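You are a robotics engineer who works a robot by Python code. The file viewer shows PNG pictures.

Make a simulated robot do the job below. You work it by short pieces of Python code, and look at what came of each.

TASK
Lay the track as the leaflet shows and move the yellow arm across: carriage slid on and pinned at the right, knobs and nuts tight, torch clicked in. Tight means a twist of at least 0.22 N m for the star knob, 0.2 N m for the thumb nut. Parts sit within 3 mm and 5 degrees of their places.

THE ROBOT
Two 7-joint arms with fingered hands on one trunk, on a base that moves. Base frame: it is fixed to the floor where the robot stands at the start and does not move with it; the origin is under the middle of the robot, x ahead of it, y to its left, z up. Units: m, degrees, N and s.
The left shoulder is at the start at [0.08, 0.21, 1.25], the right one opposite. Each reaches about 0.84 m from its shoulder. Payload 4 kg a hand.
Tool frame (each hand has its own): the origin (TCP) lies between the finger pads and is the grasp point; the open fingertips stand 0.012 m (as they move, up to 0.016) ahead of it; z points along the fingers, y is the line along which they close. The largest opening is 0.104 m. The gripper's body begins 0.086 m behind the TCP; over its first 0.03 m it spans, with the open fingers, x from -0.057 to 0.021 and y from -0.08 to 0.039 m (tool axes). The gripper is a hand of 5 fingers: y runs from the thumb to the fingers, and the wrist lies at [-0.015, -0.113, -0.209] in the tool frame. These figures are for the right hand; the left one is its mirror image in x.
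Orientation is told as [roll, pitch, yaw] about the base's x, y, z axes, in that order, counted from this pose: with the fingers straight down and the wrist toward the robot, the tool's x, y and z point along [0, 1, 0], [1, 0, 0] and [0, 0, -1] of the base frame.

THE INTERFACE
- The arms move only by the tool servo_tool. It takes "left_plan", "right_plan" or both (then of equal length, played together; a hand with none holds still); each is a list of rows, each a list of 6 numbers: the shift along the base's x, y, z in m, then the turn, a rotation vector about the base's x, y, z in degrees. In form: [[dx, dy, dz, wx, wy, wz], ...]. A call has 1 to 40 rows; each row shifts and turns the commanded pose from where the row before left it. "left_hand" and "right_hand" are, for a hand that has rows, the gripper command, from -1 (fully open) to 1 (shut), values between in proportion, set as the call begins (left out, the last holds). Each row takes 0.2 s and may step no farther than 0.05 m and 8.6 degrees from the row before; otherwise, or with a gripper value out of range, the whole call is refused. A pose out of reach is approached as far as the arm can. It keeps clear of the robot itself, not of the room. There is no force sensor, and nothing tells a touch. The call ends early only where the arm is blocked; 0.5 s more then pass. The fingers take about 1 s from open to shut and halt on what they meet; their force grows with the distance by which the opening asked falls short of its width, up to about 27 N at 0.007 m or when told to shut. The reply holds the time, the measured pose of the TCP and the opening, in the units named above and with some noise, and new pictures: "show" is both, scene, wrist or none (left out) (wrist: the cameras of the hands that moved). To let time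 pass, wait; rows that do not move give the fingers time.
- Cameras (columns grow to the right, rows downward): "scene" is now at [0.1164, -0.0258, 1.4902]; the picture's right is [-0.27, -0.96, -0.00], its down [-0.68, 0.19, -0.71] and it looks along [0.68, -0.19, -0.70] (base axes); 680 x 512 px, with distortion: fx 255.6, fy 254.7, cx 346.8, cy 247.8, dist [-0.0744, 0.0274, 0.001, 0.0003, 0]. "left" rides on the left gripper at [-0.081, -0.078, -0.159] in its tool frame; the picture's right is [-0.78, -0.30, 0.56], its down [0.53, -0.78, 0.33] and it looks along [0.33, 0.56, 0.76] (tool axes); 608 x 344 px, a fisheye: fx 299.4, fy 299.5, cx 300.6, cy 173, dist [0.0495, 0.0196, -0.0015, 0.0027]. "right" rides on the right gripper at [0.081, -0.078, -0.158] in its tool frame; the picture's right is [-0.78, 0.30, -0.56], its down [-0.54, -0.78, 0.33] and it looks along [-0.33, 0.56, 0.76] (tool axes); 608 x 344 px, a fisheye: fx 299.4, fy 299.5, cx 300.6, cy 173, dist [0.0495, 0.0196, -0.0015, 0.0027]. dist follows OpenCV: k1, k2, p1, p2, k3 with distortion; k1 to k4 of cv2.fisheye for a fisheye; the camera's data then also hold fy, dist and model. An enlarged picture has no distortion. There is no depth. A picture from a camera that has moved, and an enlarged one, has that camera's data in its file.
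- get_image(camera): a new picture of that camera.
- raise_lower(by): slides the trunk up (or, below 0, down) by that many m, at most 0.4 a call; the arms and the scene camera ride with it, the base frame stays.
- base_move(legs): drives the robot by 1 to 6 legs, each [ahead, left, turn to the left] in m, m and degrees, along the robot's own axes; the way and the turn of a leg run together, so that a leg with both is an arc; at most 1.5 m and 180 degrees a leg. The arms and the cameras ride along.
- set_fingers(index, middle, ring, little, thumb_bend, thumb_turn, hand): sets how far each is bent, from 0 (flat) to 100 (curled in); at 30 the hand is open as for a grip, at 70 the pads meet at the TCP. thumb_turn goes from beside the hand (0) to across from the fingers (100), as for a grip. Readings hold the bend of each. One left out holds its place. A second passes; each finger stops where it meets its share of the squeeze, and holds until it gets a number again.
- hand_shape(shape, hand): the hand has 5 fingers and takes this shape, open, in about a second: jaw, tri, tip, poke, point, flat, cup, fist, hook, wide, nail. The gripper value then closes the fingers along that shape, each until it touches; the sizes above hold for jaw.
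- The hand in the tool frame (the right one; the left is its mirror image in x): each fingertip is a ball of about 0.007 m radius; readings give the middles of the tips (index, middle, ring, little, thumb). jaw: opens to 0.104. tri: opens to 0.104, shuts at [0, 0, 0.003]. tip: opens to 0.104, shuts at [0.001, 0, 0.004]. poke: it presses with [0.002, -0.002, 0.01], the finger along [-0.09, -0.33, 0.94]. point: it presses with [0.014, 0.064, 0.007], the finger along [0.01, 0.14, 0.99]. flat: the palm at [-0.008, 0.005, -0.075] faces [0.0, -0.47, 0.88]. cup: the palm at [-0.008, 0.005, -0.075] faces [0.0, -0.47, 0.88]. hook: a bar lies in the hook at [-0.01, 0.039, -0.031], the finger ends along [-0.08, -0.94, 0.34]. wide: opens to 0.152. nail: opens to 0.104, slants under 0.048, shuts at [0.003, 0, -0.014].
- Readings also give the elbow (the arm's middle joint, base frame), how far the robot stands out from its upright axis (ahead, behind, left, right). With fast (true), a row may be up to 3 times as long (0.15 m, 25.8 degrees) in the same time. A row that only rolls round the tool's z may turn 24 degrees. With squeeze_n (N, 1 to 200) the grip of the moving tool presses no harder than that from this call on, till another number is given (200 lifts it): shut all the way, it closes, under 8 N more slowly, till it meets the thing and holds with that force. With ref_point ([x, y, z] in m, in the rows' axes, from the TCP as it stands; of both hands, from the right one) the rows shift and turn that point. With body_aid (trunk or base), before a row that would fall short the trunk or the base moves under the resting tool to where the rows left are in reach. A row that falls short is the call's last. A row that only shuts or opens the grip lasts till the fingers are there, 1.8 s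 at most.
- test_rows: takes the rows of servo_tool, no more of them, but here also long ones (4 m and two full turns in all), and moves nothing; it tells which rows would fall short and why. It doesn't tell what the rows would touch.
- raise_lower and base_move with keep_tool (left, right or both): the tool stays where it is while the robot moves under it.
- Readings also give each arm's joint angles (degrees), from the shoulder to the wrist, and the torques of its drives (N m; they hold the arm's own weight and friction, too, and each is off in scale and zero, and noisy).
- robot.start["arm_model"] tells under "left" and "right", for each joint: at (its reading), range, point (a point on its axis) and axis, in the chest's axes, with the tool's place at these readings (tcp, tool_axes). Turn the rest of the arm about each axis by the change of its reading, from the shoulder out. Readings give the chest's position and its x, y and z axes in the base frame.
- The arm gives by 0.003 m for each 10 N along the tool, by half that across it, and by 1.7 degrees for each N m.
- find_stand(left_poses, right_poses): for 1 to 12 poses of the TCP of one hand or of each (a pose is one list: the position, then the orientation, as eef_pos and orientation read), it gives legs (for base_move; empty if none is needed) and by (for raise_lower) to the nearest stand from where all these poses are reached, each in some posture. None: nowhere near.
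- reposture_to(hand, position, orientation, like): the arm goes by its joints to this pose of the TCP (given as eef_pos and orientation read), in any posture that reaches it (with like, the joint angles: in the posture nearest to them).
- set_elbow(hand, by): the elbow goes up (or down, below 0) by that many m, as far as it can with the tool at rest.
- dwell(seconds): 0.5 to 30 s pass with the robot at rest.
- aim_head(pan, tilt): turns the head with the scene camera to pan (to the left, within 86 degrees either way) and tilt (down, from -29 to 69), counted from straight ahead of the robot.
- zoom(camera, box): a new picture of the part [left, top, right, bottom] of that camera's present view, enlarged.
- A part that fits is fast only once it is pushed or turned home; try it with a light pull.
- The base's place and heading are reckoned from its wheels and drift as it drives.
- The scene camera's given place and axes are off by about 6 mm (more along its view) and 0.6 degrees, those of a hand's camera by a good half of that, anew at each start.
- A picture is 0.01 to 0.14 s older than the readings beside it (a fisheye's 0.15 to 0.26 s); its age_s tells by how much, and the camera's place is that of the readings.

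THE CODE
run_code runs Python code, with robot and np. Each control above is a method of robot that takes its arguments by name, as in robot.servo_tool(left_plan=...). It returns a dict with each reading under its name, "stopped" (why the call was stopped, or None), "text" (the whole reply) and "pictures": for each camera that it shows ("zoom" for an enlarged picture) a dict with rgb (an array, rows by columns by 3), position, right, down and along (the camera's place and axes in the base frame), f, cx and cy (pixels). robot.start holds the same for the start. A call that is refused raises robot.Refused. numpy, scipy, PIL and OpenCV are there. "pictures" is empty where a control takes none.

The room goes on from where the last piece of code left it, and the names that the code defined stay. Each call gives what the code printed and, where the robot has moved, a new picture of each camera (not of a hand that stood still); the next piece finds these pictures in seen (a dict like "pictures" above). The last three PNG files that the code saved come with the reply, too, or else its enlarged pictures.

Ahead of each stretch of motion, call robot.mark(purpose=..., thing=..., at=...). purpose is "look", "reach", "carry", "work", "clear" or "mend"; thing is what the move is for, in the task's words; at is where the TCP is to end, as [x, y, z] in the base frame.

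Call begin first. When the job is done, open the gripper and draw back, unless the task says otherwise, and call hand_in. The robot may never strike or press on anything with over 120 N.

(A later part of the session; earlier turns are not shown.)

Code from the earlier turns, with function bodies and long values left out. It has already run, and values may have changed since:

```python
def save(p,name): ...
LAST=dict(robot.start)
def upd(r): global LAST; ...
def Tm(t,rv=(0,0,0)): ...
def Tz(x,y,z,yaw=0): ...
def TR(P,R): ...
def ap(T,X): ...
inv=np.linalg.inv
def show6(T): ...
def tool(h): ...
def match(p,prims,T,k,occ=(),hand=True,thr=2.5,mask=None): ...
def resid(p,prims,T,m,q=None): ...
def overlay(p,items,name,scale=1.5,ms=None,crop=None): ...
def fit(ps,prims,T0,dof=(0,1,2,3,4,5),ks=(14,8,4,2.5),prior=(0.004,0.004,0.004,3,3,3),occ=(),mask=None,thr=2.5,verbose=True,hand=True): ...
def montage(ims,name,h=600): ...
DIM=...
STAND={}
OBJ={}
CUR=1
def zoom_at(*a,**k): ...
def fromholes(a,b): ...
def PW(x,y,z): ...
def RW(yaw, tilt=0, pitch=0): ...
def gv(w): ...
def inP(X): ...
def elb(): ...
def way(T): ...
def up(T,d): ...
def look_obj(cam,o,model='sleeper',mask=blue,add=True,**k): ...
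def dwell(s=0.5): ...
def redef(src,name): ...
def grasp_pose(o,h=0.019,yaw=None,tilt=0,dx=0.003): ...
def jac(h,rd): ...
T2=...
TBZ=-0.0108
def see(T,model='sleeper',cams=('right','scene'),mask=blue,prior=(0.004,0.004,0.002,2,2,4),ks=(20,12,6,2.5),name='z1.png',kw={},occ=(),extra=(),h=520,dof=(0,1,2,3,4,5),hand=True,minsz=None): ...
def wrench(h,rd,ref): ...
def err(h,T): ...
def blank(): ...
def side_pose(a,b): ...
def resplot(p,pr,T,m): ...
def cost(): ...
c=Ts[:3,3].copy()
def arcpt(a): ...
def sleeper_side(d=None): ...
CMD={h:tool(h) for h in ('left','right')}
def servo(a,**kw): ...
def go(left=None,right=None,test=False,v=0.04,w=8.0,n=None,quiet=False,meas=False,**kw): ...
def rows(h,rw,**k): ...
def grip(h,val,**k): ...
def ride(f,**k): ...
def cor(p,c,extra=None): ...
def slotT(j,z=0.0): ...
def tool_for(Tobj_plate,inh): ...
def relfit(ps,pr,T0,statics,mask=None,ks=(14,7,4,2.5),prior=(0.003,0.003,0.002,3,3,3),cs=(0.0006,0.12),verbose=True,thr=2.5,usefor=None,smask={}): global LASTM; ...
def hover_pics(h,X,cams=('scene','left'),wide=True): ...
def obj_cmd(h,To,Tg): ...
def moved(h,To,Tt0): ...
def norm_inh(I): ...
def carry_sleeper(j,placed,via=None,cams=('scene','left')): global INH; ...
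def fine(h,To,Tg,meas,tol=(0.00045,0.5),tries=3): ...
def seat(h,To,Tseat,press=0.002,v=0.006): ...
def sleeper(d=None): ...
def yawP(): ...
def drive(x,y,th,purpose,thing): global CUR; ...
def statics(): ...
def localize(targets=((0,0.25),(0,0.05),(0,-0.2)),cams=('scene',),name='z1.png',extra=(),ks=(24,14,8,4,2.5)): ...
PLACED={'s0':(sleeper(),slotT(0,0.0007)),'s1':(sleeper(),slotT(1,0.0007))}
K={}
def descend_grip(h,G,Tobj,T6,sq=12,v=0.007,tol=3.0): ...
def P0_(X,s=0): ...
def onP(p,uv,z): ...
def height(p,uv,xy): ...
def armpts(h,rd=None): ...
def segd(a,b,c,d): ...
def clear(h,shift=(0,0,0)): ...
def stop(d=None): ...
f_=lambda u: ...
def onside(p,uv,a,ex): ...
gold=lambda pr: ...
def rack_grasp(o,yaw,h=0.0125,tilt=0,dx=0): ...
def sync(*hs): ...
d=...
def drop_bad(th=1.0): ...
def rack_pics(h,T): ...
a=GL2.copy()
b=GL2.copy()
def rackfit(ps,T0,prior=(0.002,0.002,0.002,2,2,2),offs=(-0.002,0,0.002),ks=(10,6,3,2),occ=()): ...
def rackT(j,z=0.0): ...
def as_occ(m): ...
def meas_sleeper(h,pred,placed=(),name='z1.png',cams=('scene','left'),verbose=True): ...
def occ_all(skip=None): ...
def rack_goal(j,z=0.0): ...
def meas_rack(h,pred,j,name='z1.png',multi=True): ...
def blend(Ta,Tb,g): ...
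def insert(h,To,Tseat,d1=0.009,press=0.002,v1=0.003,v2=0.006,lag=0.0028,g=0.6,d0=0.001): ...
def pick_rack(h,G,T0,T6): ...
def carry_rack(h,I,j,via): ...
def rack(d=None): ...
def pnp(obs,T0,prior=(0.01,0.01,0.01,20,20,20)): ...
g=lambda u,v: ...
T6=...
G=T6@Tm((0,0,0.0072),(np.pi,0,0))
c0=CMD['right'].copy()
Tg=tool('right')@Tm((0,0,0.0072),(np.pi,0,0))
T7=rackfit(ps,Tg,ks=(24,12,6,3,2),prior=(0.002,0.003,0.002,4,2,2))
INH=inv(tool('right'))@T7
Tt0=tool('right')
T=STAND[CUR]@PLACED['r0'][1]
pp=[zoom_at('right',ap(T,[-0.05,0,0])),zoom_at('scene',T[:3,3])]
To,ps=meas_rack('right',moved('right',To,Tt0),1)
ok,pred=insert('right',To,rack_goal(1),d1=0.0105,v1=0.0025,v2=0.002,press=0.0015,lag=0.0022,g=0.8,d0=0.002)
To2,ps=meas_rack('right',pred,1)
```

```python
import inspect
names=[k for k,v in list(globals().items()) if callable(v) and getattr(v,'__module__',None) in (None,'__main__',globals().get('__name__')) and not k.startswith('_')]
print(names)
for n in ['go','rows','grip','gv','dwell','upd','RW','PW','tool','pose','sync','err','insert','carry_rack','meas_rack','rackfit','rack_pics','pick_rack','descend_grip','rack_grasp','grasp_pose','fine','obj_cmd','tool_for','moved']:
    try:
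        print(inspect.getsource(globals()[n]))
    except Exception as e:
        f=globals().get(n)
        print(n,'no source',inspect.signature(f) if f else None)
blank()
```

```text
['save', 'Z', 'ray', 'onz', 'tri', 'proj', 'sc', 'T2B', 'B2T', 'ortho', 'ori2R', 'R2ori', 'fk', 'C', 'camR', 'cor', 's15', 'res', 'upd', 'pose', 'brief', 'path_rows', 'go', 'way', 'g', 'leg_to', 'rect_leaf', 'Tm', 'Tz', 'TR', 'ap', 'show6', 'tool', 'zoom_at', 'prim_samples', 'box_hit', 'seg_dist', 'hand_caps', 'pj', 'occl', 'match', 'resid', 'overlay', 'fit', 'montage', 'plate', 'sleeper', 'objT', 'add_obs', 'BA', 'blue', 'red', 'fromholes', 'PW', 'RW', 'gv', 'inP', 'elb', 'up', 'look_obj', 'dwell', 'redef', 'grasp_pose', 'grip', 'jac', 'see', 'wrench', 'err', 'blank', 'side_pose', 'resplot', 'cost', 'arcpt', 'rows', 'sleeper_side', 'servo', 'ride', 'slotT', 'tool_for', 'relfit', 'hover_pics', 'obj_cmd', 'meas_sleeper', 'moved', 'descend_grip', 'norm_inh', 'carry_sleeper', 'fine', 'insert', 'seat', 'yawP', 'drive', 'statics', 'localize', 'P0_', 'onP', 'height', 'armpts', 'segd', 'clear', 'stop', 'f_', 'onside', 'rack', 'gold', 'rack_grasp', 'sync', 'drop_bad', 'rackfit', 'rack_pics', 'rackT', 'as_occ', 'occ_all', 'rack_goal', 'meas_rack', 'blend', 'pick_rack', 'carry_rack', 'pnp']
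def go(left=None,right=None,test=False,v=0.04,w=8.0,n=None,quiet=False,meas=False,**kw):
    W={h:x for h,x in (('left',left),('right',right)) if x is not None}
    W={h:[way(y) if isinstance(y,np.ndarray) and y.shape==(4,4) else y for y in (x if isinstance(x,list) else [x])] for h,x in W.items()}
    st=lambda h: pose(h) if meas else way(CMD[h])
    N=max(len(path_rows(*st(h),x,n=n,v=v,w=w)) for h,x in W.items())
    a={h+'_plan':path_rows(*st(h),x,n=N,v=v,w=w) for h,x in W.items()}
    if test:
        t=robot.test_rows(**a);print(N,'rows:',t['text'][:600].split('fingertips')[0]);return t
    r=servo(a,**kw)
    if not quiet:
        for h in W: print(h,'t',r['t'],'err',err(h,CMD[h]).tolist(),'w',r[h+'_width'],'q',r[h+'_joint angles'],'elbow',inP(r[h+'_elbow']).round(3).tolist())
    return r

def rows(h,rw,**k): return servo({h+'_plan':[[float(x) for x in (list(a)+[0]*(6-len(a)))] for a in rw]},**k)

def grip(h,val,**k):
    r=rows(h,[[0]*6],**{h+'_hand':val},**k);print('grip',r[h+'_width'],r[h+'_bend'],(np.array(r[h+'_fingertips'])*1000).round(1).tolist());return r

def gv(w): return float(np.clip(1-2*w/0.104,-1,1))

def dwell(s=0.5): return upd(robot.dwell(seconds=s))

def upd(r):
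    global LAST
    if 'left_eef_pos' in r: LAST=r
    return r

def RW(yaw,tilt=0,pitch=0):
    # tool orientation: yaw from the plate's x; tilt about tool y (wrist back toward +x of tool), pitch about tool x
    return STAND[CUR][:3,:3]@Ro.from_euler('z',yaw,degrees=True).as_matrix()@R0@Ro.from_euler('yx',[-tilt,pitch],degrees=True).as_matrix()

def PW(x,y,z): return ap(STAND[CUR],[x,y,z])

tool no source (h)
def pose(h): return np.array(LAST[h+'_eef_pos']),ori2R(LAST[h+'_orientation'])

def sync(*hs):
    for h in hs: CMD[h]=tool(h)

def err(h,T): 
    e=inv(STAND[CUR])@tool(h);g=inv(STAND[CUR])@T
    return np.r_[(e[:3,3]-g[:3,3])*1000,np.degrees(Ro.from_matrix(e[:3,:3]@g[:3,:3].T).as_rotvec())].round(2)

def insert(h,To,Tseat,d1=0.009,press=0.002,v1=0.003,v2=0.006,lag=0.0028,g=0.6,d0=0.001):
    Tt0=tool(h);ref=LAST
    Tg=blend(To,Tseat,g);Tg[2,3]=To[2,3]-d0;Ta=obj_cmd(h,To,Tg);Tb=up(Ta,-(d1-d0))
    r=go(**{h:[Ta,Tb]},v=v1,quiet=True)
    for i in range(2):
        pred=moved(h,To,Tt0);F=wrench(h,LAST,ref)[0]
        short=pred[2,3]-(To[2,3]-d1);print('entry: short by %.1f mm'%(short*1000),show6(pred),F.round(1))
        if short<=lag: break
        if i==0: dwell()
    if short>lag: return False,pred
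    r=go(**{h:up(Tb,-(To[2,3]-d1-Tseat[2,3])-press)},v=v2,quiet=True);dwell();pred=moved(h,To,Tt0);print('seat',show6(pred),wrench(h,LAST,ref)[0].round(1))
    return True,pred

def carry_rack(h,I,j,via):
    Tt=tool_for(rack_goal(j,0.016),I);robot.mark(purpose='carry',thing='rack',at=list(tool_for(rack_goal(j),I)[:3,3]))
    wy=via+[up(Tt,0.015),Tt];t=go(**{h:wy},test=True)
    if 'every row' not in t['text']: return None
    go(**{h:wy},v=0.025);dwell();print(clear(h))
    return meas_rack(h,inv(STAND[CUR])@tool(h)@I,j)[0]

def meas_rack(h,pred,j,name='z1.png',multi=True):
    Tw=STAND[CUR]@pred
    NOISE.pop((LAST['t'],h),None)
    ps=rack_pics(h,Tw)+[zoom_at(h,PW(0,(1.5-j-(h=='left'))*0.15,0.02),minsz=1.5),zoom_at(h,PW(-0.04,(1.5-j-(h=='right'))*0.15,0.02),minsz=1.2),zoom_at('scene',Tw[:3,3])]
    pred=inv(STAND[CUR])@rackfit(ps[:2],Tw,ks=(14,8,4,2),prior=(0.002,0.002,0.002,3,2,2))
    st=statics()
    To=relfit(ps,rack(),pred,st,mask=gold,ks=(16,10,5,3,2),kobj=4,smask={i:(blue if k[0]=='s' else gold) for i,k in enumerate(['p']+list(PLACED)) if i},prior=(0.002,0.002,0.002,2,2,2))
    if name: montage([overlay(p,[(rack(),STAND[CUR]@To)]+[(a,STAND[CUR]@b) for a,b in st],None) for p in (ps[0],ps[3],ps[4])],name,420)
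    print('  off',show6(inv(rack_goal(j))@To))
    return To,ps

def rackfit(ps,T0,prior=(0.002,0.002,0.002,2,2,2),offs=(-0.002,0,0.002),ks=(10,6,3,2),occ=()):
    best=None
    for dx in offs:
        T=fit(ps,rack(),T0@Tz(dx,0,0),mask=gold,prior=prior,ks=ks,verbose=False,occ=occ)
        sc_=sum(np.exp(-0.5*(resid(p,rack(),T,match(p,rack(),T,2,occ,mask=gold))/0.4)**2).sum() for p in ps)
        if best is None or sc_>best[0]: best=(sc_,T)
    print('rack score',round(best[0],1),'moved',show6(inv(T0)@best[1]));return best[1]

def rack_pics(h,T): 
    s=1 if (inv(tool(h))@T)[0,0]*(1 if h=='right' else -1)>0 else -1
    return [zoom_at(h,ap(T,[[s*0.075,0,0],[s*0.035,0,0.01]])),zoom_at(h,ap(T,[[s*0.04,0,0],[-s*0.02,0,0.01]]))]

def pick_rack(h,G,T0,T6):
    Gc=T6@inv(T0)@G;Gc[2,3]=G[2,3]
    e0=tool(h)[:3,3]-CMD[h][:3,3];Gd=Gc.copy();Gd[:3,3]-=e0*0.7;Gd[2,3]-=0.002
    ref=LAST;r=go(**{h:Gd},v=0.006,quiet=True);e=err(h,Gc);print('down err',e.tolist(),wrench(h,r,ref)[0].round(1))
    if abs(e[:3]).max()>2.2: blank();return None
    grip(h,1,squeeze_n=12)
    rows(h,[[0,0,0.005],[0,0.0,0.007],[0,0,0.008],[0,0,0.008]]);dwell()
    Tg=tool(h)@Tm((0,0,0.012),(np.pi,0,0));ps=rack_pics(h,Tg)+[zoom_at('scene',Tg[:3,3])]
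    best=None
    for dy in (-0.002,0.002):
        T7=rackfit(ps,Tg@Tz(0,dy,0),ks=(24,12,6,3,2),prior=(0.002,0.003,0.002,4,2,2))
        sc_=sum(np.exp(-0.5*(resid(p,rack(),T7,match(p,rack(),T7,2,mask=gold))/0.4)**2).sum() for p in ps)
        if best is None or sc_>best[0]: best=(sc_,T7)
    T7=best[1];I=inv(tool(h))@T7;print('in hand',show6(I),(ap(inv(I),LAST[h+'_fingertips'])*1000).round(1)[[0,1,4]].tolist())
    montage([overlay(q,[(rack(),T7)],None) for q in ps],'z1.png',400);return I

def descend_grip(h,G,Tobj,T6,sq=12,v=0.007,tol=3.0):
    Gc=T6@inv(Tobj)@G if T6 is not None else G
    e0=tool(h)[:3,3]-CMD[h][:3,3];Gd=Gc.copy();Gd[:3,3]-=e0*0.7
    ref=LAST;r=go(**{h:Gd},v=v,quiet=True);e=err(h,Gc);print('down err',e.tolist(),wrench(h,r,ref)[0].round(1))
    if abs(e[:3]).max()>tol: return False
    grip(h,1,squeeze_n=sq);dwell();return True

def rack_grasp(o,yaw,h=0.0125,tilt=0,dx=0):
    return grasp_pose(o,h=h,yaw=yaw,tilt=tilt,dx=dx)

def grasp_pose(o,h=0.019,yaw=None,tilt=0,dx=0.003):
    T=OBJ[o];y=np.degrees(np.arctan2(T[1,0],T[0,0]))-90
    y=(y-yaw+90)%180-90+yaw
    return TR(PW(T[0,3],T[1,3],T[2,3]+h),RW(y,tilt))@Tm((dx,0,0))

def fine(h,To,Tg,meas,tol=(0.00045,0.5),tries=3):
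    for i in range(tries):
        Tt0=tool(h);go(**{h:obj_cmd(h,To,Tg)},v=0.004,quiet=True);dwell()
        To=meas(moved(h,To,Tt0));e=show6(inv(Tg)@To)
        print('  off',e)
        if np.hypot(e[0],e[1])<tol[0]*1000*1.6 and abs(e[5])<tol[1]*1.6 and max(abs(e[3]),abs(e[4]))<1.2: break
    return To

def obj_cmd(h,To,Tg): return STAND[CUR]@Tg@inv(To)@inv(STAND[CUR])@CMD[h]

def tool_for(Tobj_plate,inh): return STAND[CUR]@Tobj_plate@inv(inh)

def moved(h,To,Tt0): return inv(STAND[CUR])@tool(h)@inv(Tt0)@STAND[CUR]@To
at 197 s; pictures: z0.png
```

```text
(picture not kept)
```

```python
print(list(K.keys()))
print({k:show6(v) for k,v in OBJ.items()})
print(DIM)
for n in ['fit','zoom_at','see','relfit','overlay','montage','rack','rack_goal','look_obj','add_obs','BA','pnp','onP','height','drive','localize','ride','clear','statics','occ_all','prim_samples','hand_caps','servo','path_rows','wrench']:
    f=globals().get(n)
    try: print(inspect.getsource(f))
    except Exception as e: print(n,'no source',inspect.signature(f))
save(K['rack3_r']['rgb'],'z1.png') if False else None
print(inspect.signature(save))
blank()
```

```text
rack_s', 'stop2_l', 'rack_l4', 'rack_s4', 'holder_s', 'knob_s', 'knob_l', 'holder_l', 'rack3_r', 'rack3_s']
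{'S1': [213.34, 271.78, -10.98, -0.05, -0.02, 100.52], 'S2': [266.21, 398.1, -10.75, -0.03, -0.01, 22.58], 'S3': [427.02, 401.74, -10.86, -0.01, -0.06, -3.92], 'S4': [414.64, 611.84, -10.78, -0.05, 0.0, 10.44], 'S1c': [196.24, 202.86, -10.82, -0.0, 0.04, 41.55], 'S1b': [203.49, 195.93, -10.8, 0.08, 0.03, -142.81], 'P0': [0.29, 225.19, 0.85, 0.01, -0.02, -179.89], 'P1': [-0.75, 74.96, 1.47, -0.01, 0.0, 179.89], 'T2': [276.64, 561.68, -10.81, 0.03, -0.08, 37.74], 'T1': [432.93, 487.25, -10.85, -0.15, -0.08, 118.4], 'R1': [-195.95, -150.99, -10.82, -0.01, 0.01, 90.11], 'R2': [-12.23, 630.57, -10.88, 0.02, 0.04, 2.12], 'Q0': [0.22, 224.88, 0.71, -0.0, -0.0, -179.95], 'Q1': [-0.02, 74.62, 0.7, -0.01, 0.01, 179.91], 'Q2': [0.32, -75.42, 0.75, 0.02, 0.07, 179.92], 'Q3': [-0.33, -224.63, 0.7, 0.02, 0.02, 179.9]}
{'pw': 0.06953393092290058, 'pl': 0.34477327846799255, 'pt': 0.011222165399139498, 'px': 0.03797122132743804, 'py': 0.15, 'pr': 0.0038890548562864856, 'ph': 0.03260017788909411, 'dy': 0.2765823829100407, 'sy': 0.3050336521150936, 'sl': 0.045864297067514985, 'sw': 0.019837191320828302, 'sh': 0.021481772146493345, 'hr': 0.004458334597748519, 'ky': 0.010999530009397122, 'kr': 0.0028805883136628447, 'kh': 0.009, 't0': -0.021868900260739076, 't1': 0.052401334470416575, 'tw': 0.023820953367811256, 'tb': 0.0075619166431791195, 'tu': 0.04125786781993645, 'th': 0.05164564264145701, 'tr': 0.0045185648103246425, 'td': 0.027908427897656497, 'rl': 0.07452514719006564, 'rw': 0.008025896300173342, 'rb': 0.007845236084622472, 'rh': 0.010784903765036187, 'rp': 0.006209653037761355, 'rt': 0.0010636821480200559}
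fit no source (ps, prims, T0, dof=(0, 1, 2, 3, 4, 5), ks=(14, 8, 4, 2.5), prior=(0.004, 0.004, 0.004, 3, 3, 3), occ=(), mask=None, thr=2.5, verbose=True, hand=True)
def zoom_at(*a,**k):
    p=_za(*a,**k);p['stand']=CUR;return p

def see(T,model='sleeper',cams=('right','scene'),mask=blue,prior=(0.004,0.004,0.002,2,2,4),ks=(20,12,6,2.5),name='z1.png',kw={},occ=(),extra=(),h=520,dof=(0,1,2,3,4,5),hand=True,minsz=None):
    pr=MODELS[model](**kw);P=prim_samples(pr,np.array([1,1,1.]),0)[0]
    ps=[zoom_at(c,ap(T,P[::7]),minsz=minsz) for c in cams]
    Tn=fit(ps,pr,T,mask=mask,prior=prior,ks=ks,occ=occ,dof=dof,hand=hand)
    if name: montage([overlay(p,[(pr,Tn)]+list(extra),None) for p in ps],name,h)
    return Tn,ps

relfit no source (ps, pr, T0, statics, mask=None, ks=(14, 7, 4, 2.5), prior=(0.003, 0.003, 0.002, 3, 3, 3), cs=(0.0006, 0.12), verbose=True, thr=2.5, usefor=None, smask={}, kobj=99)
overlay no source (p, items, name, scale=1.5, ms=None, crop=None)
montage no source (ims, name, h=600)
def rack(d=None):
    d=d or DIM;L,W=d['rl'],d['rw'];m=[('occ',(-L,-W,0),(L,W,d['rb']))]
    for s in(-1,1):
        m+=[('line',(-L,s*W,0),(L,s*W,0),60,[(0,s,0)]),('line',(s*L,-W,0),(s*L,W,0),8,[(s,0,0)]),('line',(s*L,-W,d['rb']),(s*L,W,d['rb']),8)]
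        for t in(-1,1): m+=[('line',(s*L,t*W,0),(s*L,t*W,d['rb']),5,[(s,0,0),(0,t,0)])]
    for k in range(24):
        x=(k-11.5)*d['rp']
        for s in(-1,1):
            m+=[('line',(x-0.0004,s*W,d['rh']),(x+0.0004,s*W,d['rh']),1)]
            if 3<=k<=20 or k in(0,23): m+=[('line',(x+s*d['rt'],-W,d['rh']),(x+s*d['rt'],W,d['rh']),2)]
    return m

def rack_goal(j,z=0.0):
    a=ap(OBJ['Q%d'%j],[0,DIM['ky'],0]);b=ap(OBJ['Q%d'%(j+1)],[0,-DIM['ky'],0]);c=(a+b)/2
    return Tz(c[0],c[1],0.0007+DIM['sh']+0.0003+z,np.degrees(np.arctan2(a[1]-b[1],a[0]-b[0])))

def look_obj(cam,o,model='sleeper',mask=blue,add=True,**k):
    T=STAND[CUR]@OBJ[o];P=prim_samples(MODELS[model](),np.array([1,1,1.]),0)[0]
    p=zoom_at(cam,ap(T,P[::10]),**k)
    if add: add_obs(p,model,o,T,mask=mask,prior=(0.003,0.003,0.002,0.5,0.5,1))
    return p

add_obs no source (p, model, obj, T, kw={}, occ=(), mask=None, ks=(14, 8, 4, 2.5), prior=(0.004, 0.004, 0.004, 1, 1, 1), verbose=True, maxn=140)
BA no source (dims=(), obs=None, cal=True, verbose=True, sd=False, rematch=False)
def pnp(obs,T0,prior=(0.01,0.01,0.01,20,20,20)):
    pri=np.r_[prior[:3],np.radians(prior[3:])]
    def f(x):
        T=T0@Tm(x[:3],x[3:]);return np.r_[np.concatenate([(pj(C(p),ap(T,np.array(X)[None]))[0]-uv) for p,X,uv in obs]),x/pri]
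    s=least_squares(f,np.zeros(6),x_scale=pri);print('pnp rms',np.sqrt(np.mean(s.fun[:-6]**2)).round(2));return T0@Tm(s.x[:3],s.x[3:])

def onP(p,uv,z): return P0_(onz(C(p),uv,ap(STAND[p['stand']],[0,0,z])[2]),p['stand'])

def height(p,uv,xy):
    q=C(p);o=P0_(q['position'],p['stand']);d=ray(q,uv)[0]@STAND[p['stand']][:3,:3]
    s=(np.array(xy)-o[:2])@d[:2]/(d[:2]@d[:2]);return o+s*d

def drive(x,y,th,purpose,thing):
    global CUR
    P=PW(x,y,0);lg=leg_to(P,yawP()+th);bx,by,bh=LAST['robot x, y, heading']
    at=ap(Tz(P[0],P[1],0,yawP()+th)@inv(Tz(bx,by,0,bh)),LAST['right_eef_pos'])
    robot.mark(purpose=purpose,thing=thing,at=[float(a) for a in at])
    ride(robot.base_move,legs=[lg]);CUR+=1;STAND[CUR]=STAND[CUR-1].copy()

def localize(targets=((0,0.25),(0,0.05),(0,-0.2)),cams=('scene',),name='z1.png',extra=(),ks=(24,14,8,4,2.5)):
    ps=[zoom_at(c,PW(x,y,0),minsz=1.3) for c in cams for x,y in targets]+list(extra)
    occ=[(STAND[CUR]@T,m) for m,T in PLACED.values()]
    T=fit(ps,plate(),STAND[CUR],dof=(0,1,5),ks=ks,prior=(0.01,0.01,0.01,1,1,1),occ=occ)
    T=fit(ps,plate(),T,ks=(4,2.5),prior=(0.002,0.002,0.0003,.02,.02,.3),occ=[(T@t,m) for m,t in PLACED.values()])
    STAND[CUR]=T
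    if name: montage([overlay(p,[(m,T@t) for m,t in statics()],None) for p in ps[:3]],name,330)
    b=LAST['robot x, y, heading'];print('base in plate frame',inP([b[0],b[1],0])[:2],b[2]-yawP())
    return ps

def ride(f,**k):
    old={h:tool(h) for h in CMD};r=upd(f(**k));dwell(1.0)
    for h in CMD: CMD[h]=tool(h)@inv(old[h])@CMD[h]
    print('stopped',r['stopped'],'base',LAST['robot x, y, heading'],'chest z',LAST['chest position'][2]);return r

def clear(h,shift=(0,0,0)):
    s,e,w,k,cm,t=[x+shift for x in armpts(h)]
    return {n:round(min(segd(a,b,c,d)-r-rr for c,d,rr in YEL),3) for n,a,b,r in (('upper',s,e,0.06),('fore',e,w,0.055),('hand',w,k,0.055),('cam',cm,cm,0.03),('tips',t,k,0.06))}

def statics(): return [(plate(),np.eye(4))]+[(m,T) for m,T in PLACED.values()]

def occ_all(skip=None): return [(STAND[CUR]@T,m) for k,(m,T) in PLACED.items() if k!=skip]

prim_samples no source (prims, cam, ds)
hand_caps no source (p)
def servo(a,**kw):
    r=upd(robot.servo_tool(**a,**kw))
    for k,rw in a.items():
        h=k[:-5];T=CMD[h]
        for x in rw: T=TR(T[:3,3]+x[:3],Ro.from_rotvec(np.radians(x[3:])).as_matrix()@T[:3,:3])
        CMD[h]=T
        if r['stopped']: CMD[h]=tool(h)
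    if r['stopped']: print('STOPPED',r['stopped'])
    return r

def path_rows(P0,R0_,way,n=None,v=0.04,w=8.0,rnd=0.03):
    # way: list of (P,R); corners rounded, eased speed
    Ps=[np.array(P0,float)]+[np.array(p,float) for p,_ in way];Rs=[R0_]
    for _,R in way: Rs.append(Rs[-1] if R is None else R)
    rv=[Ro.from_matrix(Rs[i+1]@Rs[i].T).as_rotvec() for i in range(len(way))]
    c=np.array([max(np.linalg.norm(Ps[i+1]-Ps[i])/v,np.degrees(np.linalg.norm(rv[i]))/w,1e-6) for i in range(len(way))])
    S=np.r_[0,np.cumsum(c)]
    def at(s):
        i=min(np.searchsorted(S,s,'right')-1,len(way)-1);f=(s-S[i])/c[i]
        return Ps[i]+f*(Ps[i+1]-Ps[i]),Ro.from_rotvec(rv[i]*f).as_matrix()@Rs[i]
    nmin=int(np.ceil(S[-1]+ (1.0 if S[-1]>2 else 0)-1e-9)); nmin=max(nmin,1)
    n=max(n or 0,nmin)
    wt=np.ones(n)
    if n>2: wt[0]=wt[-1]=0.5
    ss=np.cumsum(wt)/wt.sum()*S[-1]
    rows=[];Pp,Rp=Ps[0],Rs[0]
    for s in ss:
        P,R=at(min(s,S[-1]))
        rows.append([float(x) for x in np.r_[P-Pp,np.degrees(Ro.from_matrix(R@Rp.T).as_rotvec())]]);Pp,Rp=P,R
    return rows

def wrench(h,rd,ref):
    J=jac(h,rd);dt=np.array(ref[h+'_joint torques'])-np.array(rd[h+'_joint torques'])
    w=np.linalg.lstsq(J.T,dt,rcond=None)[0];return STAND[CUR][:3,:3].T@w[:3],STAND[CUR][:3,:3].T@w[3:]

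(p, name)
at 197 s; pictures: z0.png
```

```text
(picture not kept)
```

```python
print(list(K.keys()))
for k in ('rack3_r','rack3_s'):
    print(k,K[k].get('stand'),K[k]['rgb'].shape, inP(K[k]['position']))
s=robot.get_image(camera='scene')['pictures']['scene']
from PIL import Image
Image.fromarray(s['rgb']).resize((1360,1024),Image.LANCZOS).save('z1.png')
montage([K['rack3_r']['rgb'],K['rack3_s']['rgb']],'z2.png',500)
print(inP(LAST['right_eef_pos']),LAST['right_width'],inP(LAST['right_elbow']),inP(LAST['left_elbow']))
```

```text
['stops_s', 'rack_l', 'stop2_r', 'rail_l', 'rail_r', 'rail_s', 'car_l', 'arm_l', 'arm_s', 'stop1_r', 'stop1_s', 'car_s', 'rack_r', 'bush_r', 'holder_r', 'rack_r2', 'arm_l2', 'arm_s2', 'rack_l2', 'car_l2', 'car_s2', 'car_r', 'frail_r', 'stop2_r2', 'stop1_r2', 'rack_l3', 'rack_s', 'stop2_l', 'rack_l4', 'rack_s4', 'holder_s', 'knob_s', 'knob_l', 'holder_l', 'rack3_r', 'rack3_s']
rack3_r 4 (608, 608, 3) [-0.1279 -0.2465  0.2981]
rack3_s 4 (513, 680, 3) [-0.3471 -0.0318  0.6965]
[ 0.0009 -0.0006  0.0314] 0.0111 [-0.3348 -0.2262  0.1891] [-0.3162  0.3998  0.2915]
at 197 s; pictures: z1.png, z2.png
```

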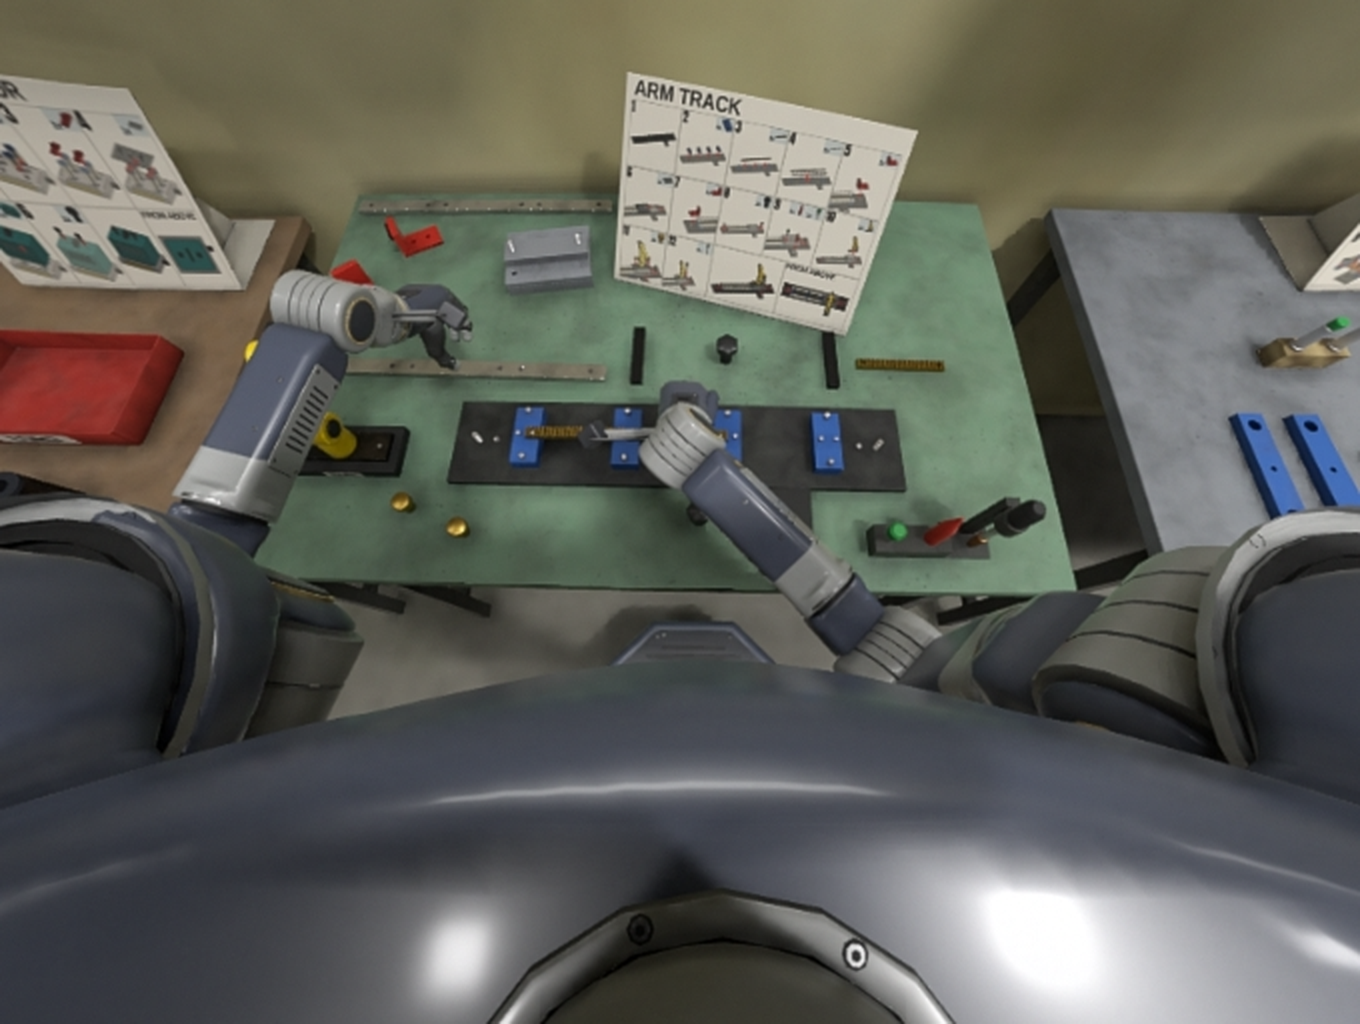

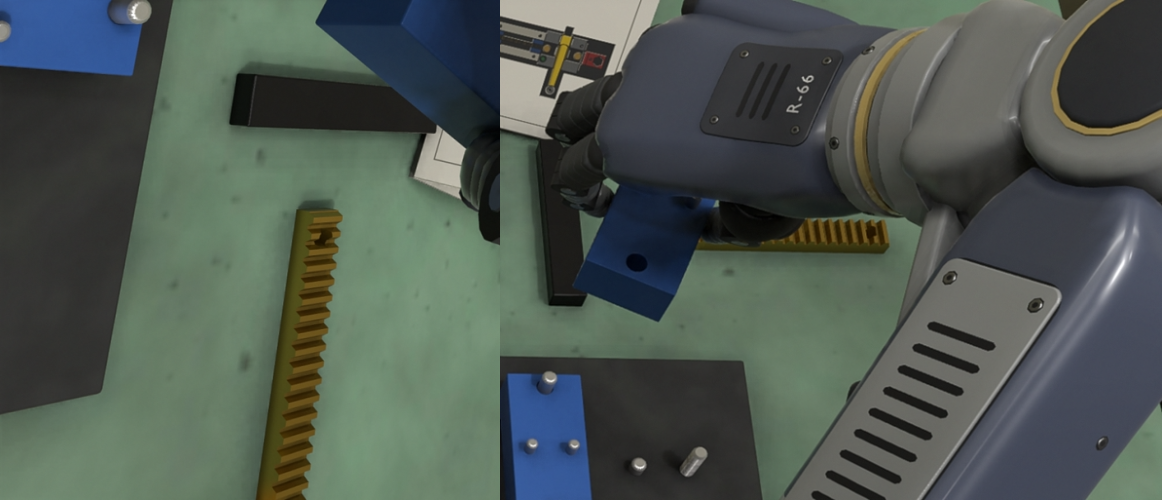

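```python
p=zoom_at('scene',PW(0.14,-0.40,TBZ),minsz=1.0)
T0=STAND[CUR]@Tz(0.14,-0.40,TBZ,90)
s['stand']=CUR
a=onP(s,np.array([[857/2,366/2]]),TBZ+0.008) ; b=onP(s,np.array([[944/2,368/2]]),TBZ+0.008)
print(a,b)
c=(np.ravel(a)+np.ravel(b))/2;d=np.ravel(a)-np.ravel(b)
T0=STAND[CUR]@Tz(c[0],c[1],TBZ,np.degrees(np.arctan2(d[1],d[0])))
T1=fit([p],rack(),T0,dof=(0,1,5),mask=gold,ks=(30,14,8,4,2.5),prior=(0.01,0.01,0.001,1,1,4))
print(show6(inv(STAND[CUR])@T1))
T2=rackfit([p,K['rack3_r']],T1,prior=(0.002,0.002,0.0003,.1,.1,2))
print(show6(inv(STAND[CUR])@T2))
montage([overlay(q,[(rack(),T2)],None) for q in (p,K['rack3_r'])],'z1.png',560)
```

```text
Traceback (most recent call last):
  File "code110", line 4, in <module>
    a=onP(s,np.array([[857/2,366/2]]),TBZ+0.008) ; b=onP(s,np.array([[944/2,368/2]]),TBZ+0.008)
  File "code62", line 4, in onP
    def onP(p,uv,z): return P0_(onz(C(p),uv,ap(STAND[p['stand']],[0,0,z])[2]),p['stand'])
                                    ~^^^
KeyError: 'cam'
at 197 s; pictures: 920_zoom.png
```

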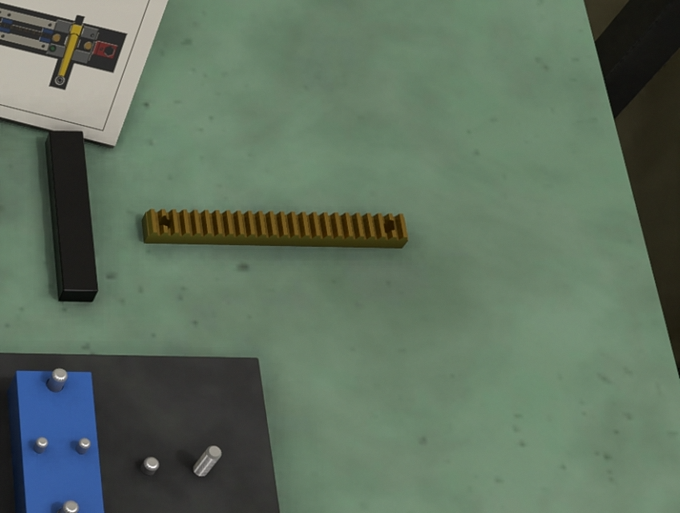

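```python
print(p.keys())
a=onP(p,np.array([[144,243]]),TBZ) ; b=onP(p,np.array([[404,248]]),TBZ)
print(a,b)
c=(np.ravel(a)+np.ravel(b))/2;d=np.ravel(a)-np.ravel(b)
T0=STAND[CUR]@Tz(c[0]+0.008,c[1],TBZ,np.degrees(np.arctan2(d[1],d[0])))
T1=fit([p],rack(),T0,dof=(0,1,5),mask=gold,ks=(8,4,2.5),prior=(0.01,0.01,0.001,1,1,4))
print(show6(inv(STAND[CUR])@T1))
T2=rackfit([p,K['rack3_r']],T1,prior=(0.002,0.002,0.0003,.1,.1,2))
print(show6(inv(STAND[CUR])@T2))
montage([overlay(q,[(rack(),T2)],None) for q in (p,K['rack3_r'])],'z1.png',560)
```

```text
dict_keys(['position', 'right', 'down', 'along', 'f', 'cx', 'cy', 'age_s', 'rgb', 'cam', 't', 'tools', 'tips', 'stand'])
[ 0.1499 -0.2927 -0.0106] [ 0.1498 -0.4426 -0.0105]
fit [('scene', 221, 0.17)] sd [0.04, 0.04, 0.06] moved [0.67, -0.21, 0.0, -0.0, 0.0, 0.0]
[158.04, -367.02, -10.8, 0.0, 0.0, 89.96]
rack score 199.9 moved [0.55, -0.02, -0.37, 0.05, 0.1, -0.06]
[158.06, -366.47, -11.17, 0.05, 0.1, 89.9]
at 197 s; pictures: z1.png
```

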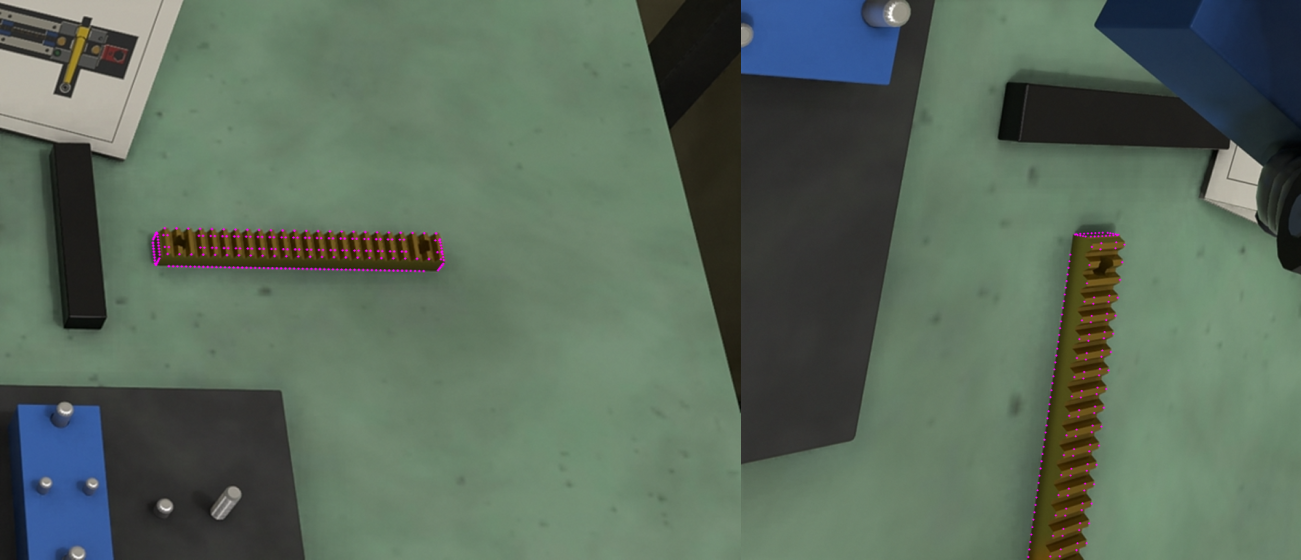

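```python
OBJ['R3']=Tz(0.15805,-0.3667,TBZ,89.93)
PLACED['r1']=(rack(),rack_goal(1))
robot.mark(purpose='clear',thing='rack',at=list(up(tool('right'),0.05)[:3,3]))
grip('right',gv(0.034))
H=TR(PW(0.158,-0.367,0.05),RW(0))
wy=[up(CMD['right'],0.045),TR(PW(0.04,-0.10,0.10),RW(0)),TR(PW(0.14,-0.33,0.09),RW(0)),H]
t=go(right=wy,test=True)
if 'every row' in t['text']:
    robot.mark(purpose='reach',thing='rack',at=list(PW(0.158,-0.367,-0.004)))
    go(right=wy,v=0.04)
    r=upd(robot.hand_shape(shape='nail',hand='right'));print(r['right_fingertips'],r['right_width'],r['right_bend'])
    print(clear('right'))
blank()
```

```text
grip 0.0338 [56.0, 57.0, 96.0, 97.0, 57.0, 100.0] [[8.9, 24.2, 3.7], [-9.5, 23.2, 4.0], [-25.3, -6.9, -55.9], [-36.2, -7.6, -63.2], [0.4, -25.4, 3.3]]
13 rows: every row is in reach
right 
right t 202.2 err [0.49, -0.12, 0.34, 0.07, 0.48, 0.14] w 0.0339 q [7.9, 29.9, 19.5, 66.1, 7.6, -61.6, -29.1] elbow [-0.222, -0.252, 0.216]
[[0.0001, 0.0589, 0.0018], [-0.0087, -0.0039, -0.0436], [-0.0253, -0.0069, -0.0559], [-0.0362, -0.0088, -0.0621], [-0.0002, -0.0587, 0.0019]] 0.0989 [30.0, 91.0, 95.0, 96.0, 34.0, 98.0]
{'upper': np.float64(0.104), 'fore': np.float64(0.076), 'hand': np.float64(0.147), 'cam': np.float64(0.223), 'tips': np.float64(0.237)}
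at 203 s; pictures: scene, right, z0.png
```

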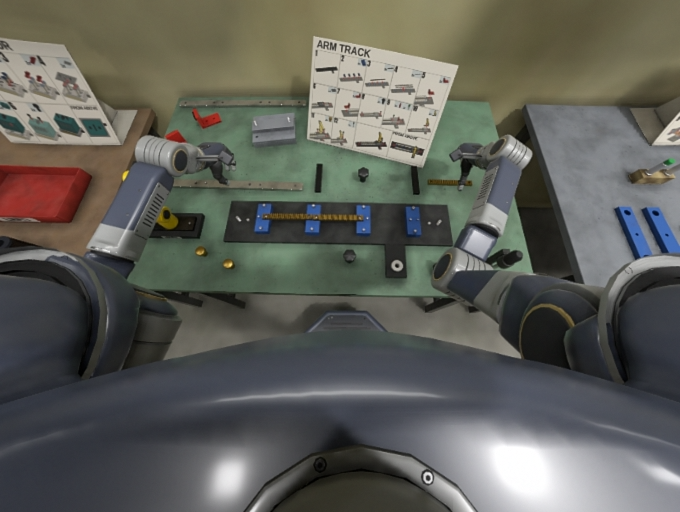

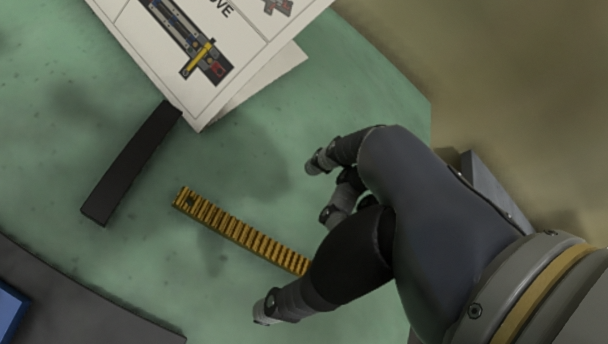

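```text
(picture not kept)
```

```python
H2=TR(PW(0.158,-0.367,0.017),RW(0))@Tm((-0.002,0,0))
r=go(right=H2,v=0.01,right_hand=gv(0.028));dwell()
r=LAST;print(r['right_fingertips'],r['right_width'],r['right_bend'])
print([inP(ap(tool('right'),np.array(r['right_fingertips'][i]))).round(4) for i in (0,4)])
T0=STAND[CUR]@OBJ['R3']
ps=rack_pics('right',T0)+[zoom_at('scene',T0[:3,3])]
T6=rackfit(ps[:2],T0)
montage([overlay(q,[(rack(),T6)],None) for q in ps],'z1.png',450)
```

```text
right t 204.6 err [-0.52, -0.07, -0.46, 0.17, 0.18, 0.14] w 0.0328 q [8.6, 29.4, 19.6, 60.3, 8.7, -55.6, -31.1] elbow [-0.228, -0.255, 0.216]
[[0.0015, 0.0198, -0.0132], [-0.0088, -0.0042, -0.0468], [-0.0248, -0.0074, -0.0549], [-0.0371, -0.0089, -0.0617], [0.002, -0.021, -0.0148]] 0.0275 [71.0, 93.0, 95.0, 96.0, 50.0, 100.0]
[array([ 0.1773, -0.3673,  0.0298]), array([ 0.1365, -0.3669,  0.0315])]
rack score 145.7 moved [-0.64, 0.81, -0.8, 0.19, -0.09, 0.01]
at 205 s; pictures: scene, right, z1.png
```

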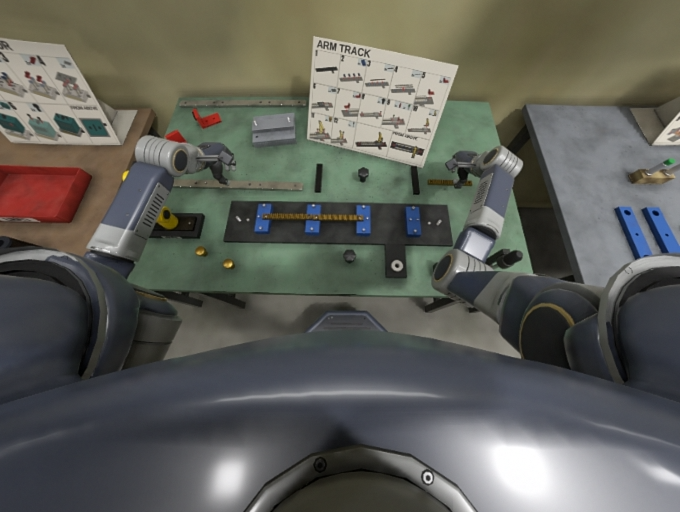

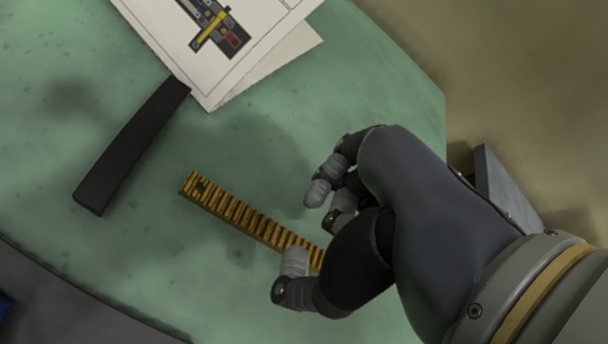

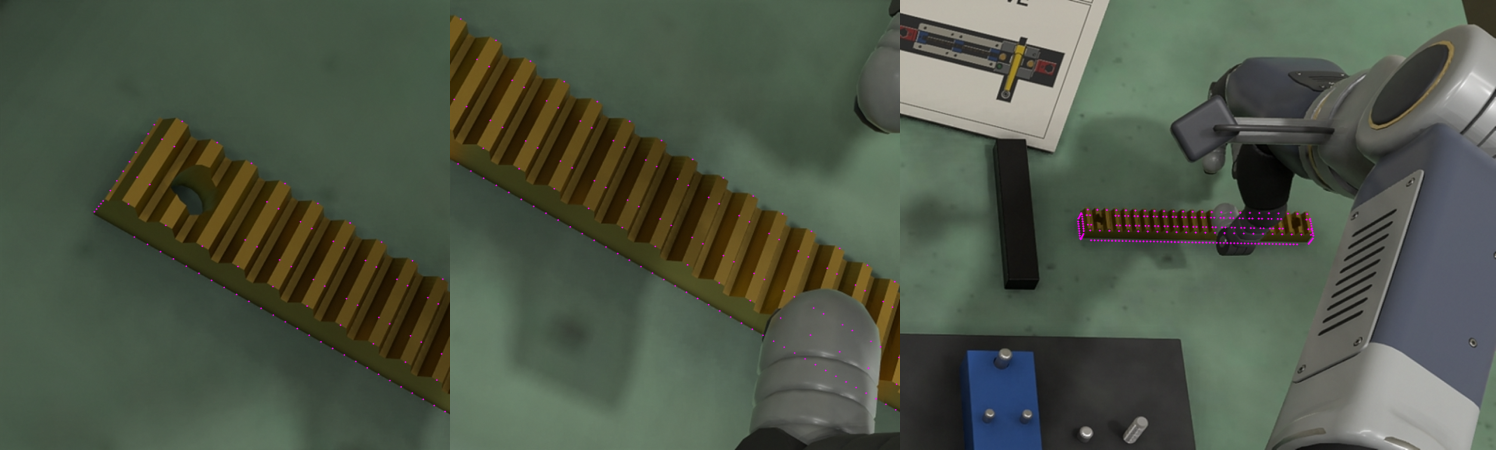

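```python
ref=LAST
def tipsP(h,idx=(0,4)): return np.array([inP(ap(tool(h),np.array(LAST[h+'_fingertips'][i]))) for i in idx])
r=go(right=up(CMD['right'],-0.0335),v=0.006);dwell()
print(tipsP('right').round(4),wrench('right',LAST,ref)[0].round(1),LAST['right_bend'],err('right',CMD['right']))
q=zoom_at('right',ap(tool('right'),[0,0,-0.012]),minsz=1.0);save(q,'z1.png')
```

```text
right t 206.9 err [0.08, -0.92, 0.14, 0.17, 0.18, 0.14] w 0.0277 q [9.4, 29.4, 19.6, 53.8, 10.0, -49.5, -33.3] elbow [-0.227, -0.257, 0.215]
[[ 0.1778 -0.3683 -0.0032]
 [ 0.1361 -0.3679 -0.001 ]] [ 0.4 -0.2 -0.1] [71.0, 93.0, 95.0, 96.0, 50.0, 100.0] [-0.08 -0.76  0.14  0.17  0.18  0.14]
at 207 s; pictures: scene, right, z1.png
```

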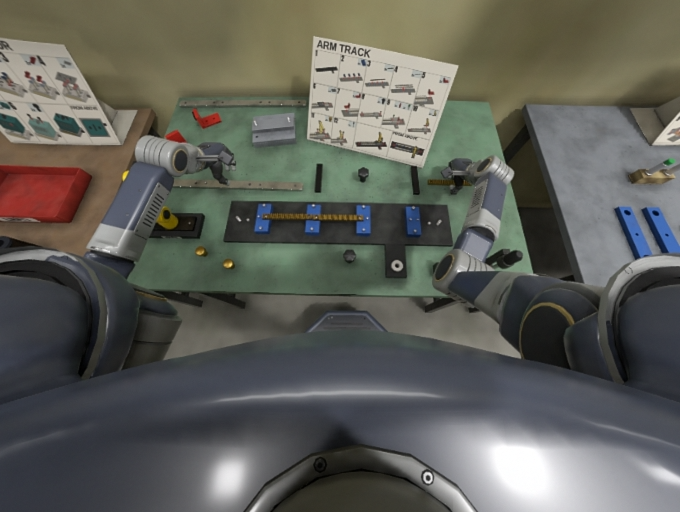

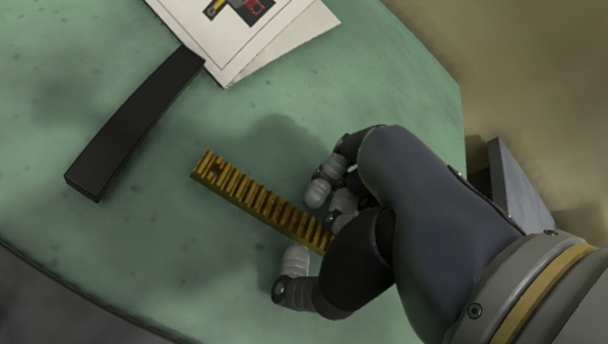

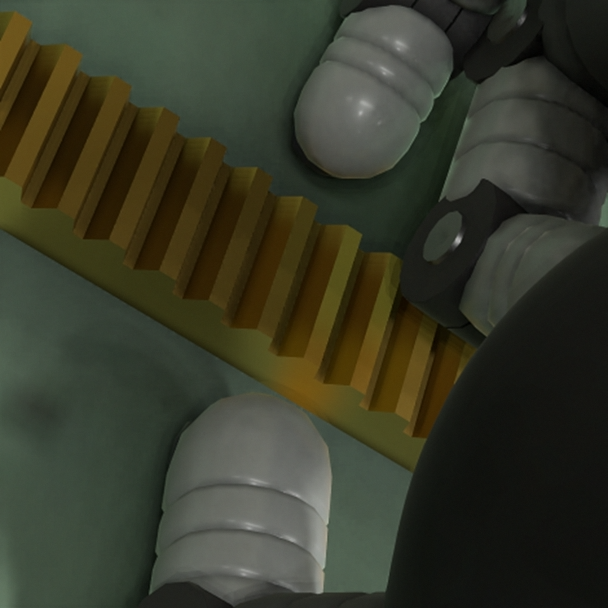

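```python
r=go(right=up(CMD['right'],-0.0035),v=0.004);dwell()
print(tipsP('right').round(4),wrench('right',LAST,ref)[0].round(1),LAST['right_bend'],err('right',CMD['right']))
blank()
```

```text
right t 207.9 err [0.11, -0.7, 2.24, 0.17, 0.08, 0.14] w 0.028 q [9.4, 29.5, 19.6, 53.2, 10.2, -48.9, -33.5] elbow [-0.227, -0.257, 0.218]
[[ 0.1791 -0.3666 -0.0053]
 [ 0.136  -0.3666 -0.0035]] [ 2.5 -1.3  1.7] [71.0, 93.0, 95.0, 96.0, 50.0, 100.0] [-0.09  0.5   1.14  0.17  0.08  0.14]
at 208 s; pictures: scene, z0.png
```

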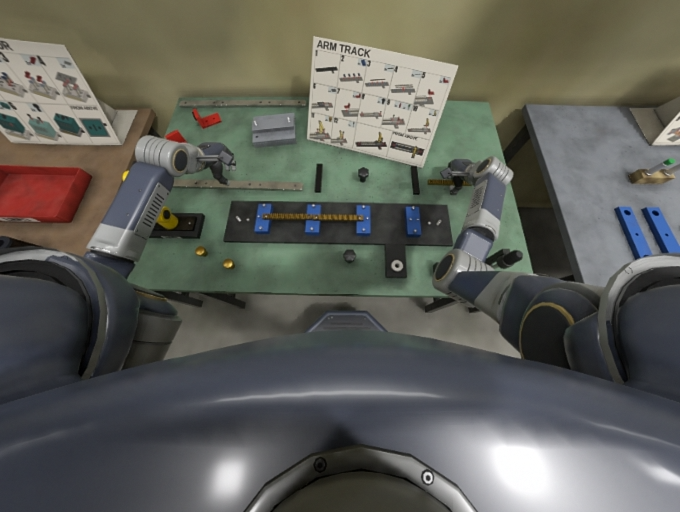

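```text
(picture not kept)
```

```python
h='right'
grip(h,1,squeeze_n=10)
print(tipsP('right').round(4))
robot.mark(purpose='carry',thing='rack',at=list(PW(0,-0.15,0.014)))
rows(h,[[0,0,0.005],[0,0.0,0.008],[0,0,0.008],[0,0,0.008]]);dwell()
print(LAST['right_width'],LAST['right_fingertips'])
Tg=tool(h)@Tm((0.002,0,-0.007),(np.pi,0,0));ps=rack_pics(h,Tg)+[zoom_at('scene',Tg[:3,3])]
best=None
for dy in (-0.002,0.002):
    T7=rackfit(ps,Tg@Tz(0,dy,0),ks=(24,12,6,3,2),prior=(0.002,0.003,0.002,4,2,2))
    sc_=sum(np.exp(-0.5*(resid(p,rack(),T7,match(p,rack(),T7,2,mask=gold))/0.4)**2).sum() for p in ps)
    if best is None or sc_>best[0]: best=(sc_,T7)
T7=best[1];I=inv(tool(h))@T7;print('in hand',show6(I),(ap(inv(I),LAST[h+'_fingertips'])*1000).round(1)[[0,4]].tolist(),show6(inv(STAND[CUR])@T7))
montage([overlay(q,[(rack(),T7)],None) for q in ps],'z1.png',450)
```

```text
grip 0.0131 [74.0, 93.0, 95.0, 96.0, 50.0, 100.0] [[3.8, 12.8, -12.9], [-8.8, -4.2, -46.8], [-24.8, -7.4, -54.9], [-37.1, -8.9, -61.7], [2.5, -14.2, -15.1]]
[[ 0.1717 -0.3653 -0.0049]
 [ 0.1447 -0.3667 -0.0026]]
0.011 [[0.0022, 0.0125, -0.0122], [-0.0089, -0.0024, -0.0597], [-0.0253, -0.0047, -0.0657], [-0.0366, -0.0057, -0.0711], [0.0032, -0.0148, -0.0154]]
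rack score 154.8 moved [-0.58, 3.03, 0.59, 1.88, 1.21, -2.76]
rack score 154.8 moved [-0.58, -0.97, 0.59, 1.88, 1.21, -2.76]
in hand [1.42, -1.03, -7.59, -178.12, -1.21, 2.76] [[1.3, -13.3, 5.1], [0.9, 14.1, 7.4]] [157.37, -367.16, 16.04, 2.16, 1.05, 87.29]
at 211 s; pictures: scene, right, z1.png
```

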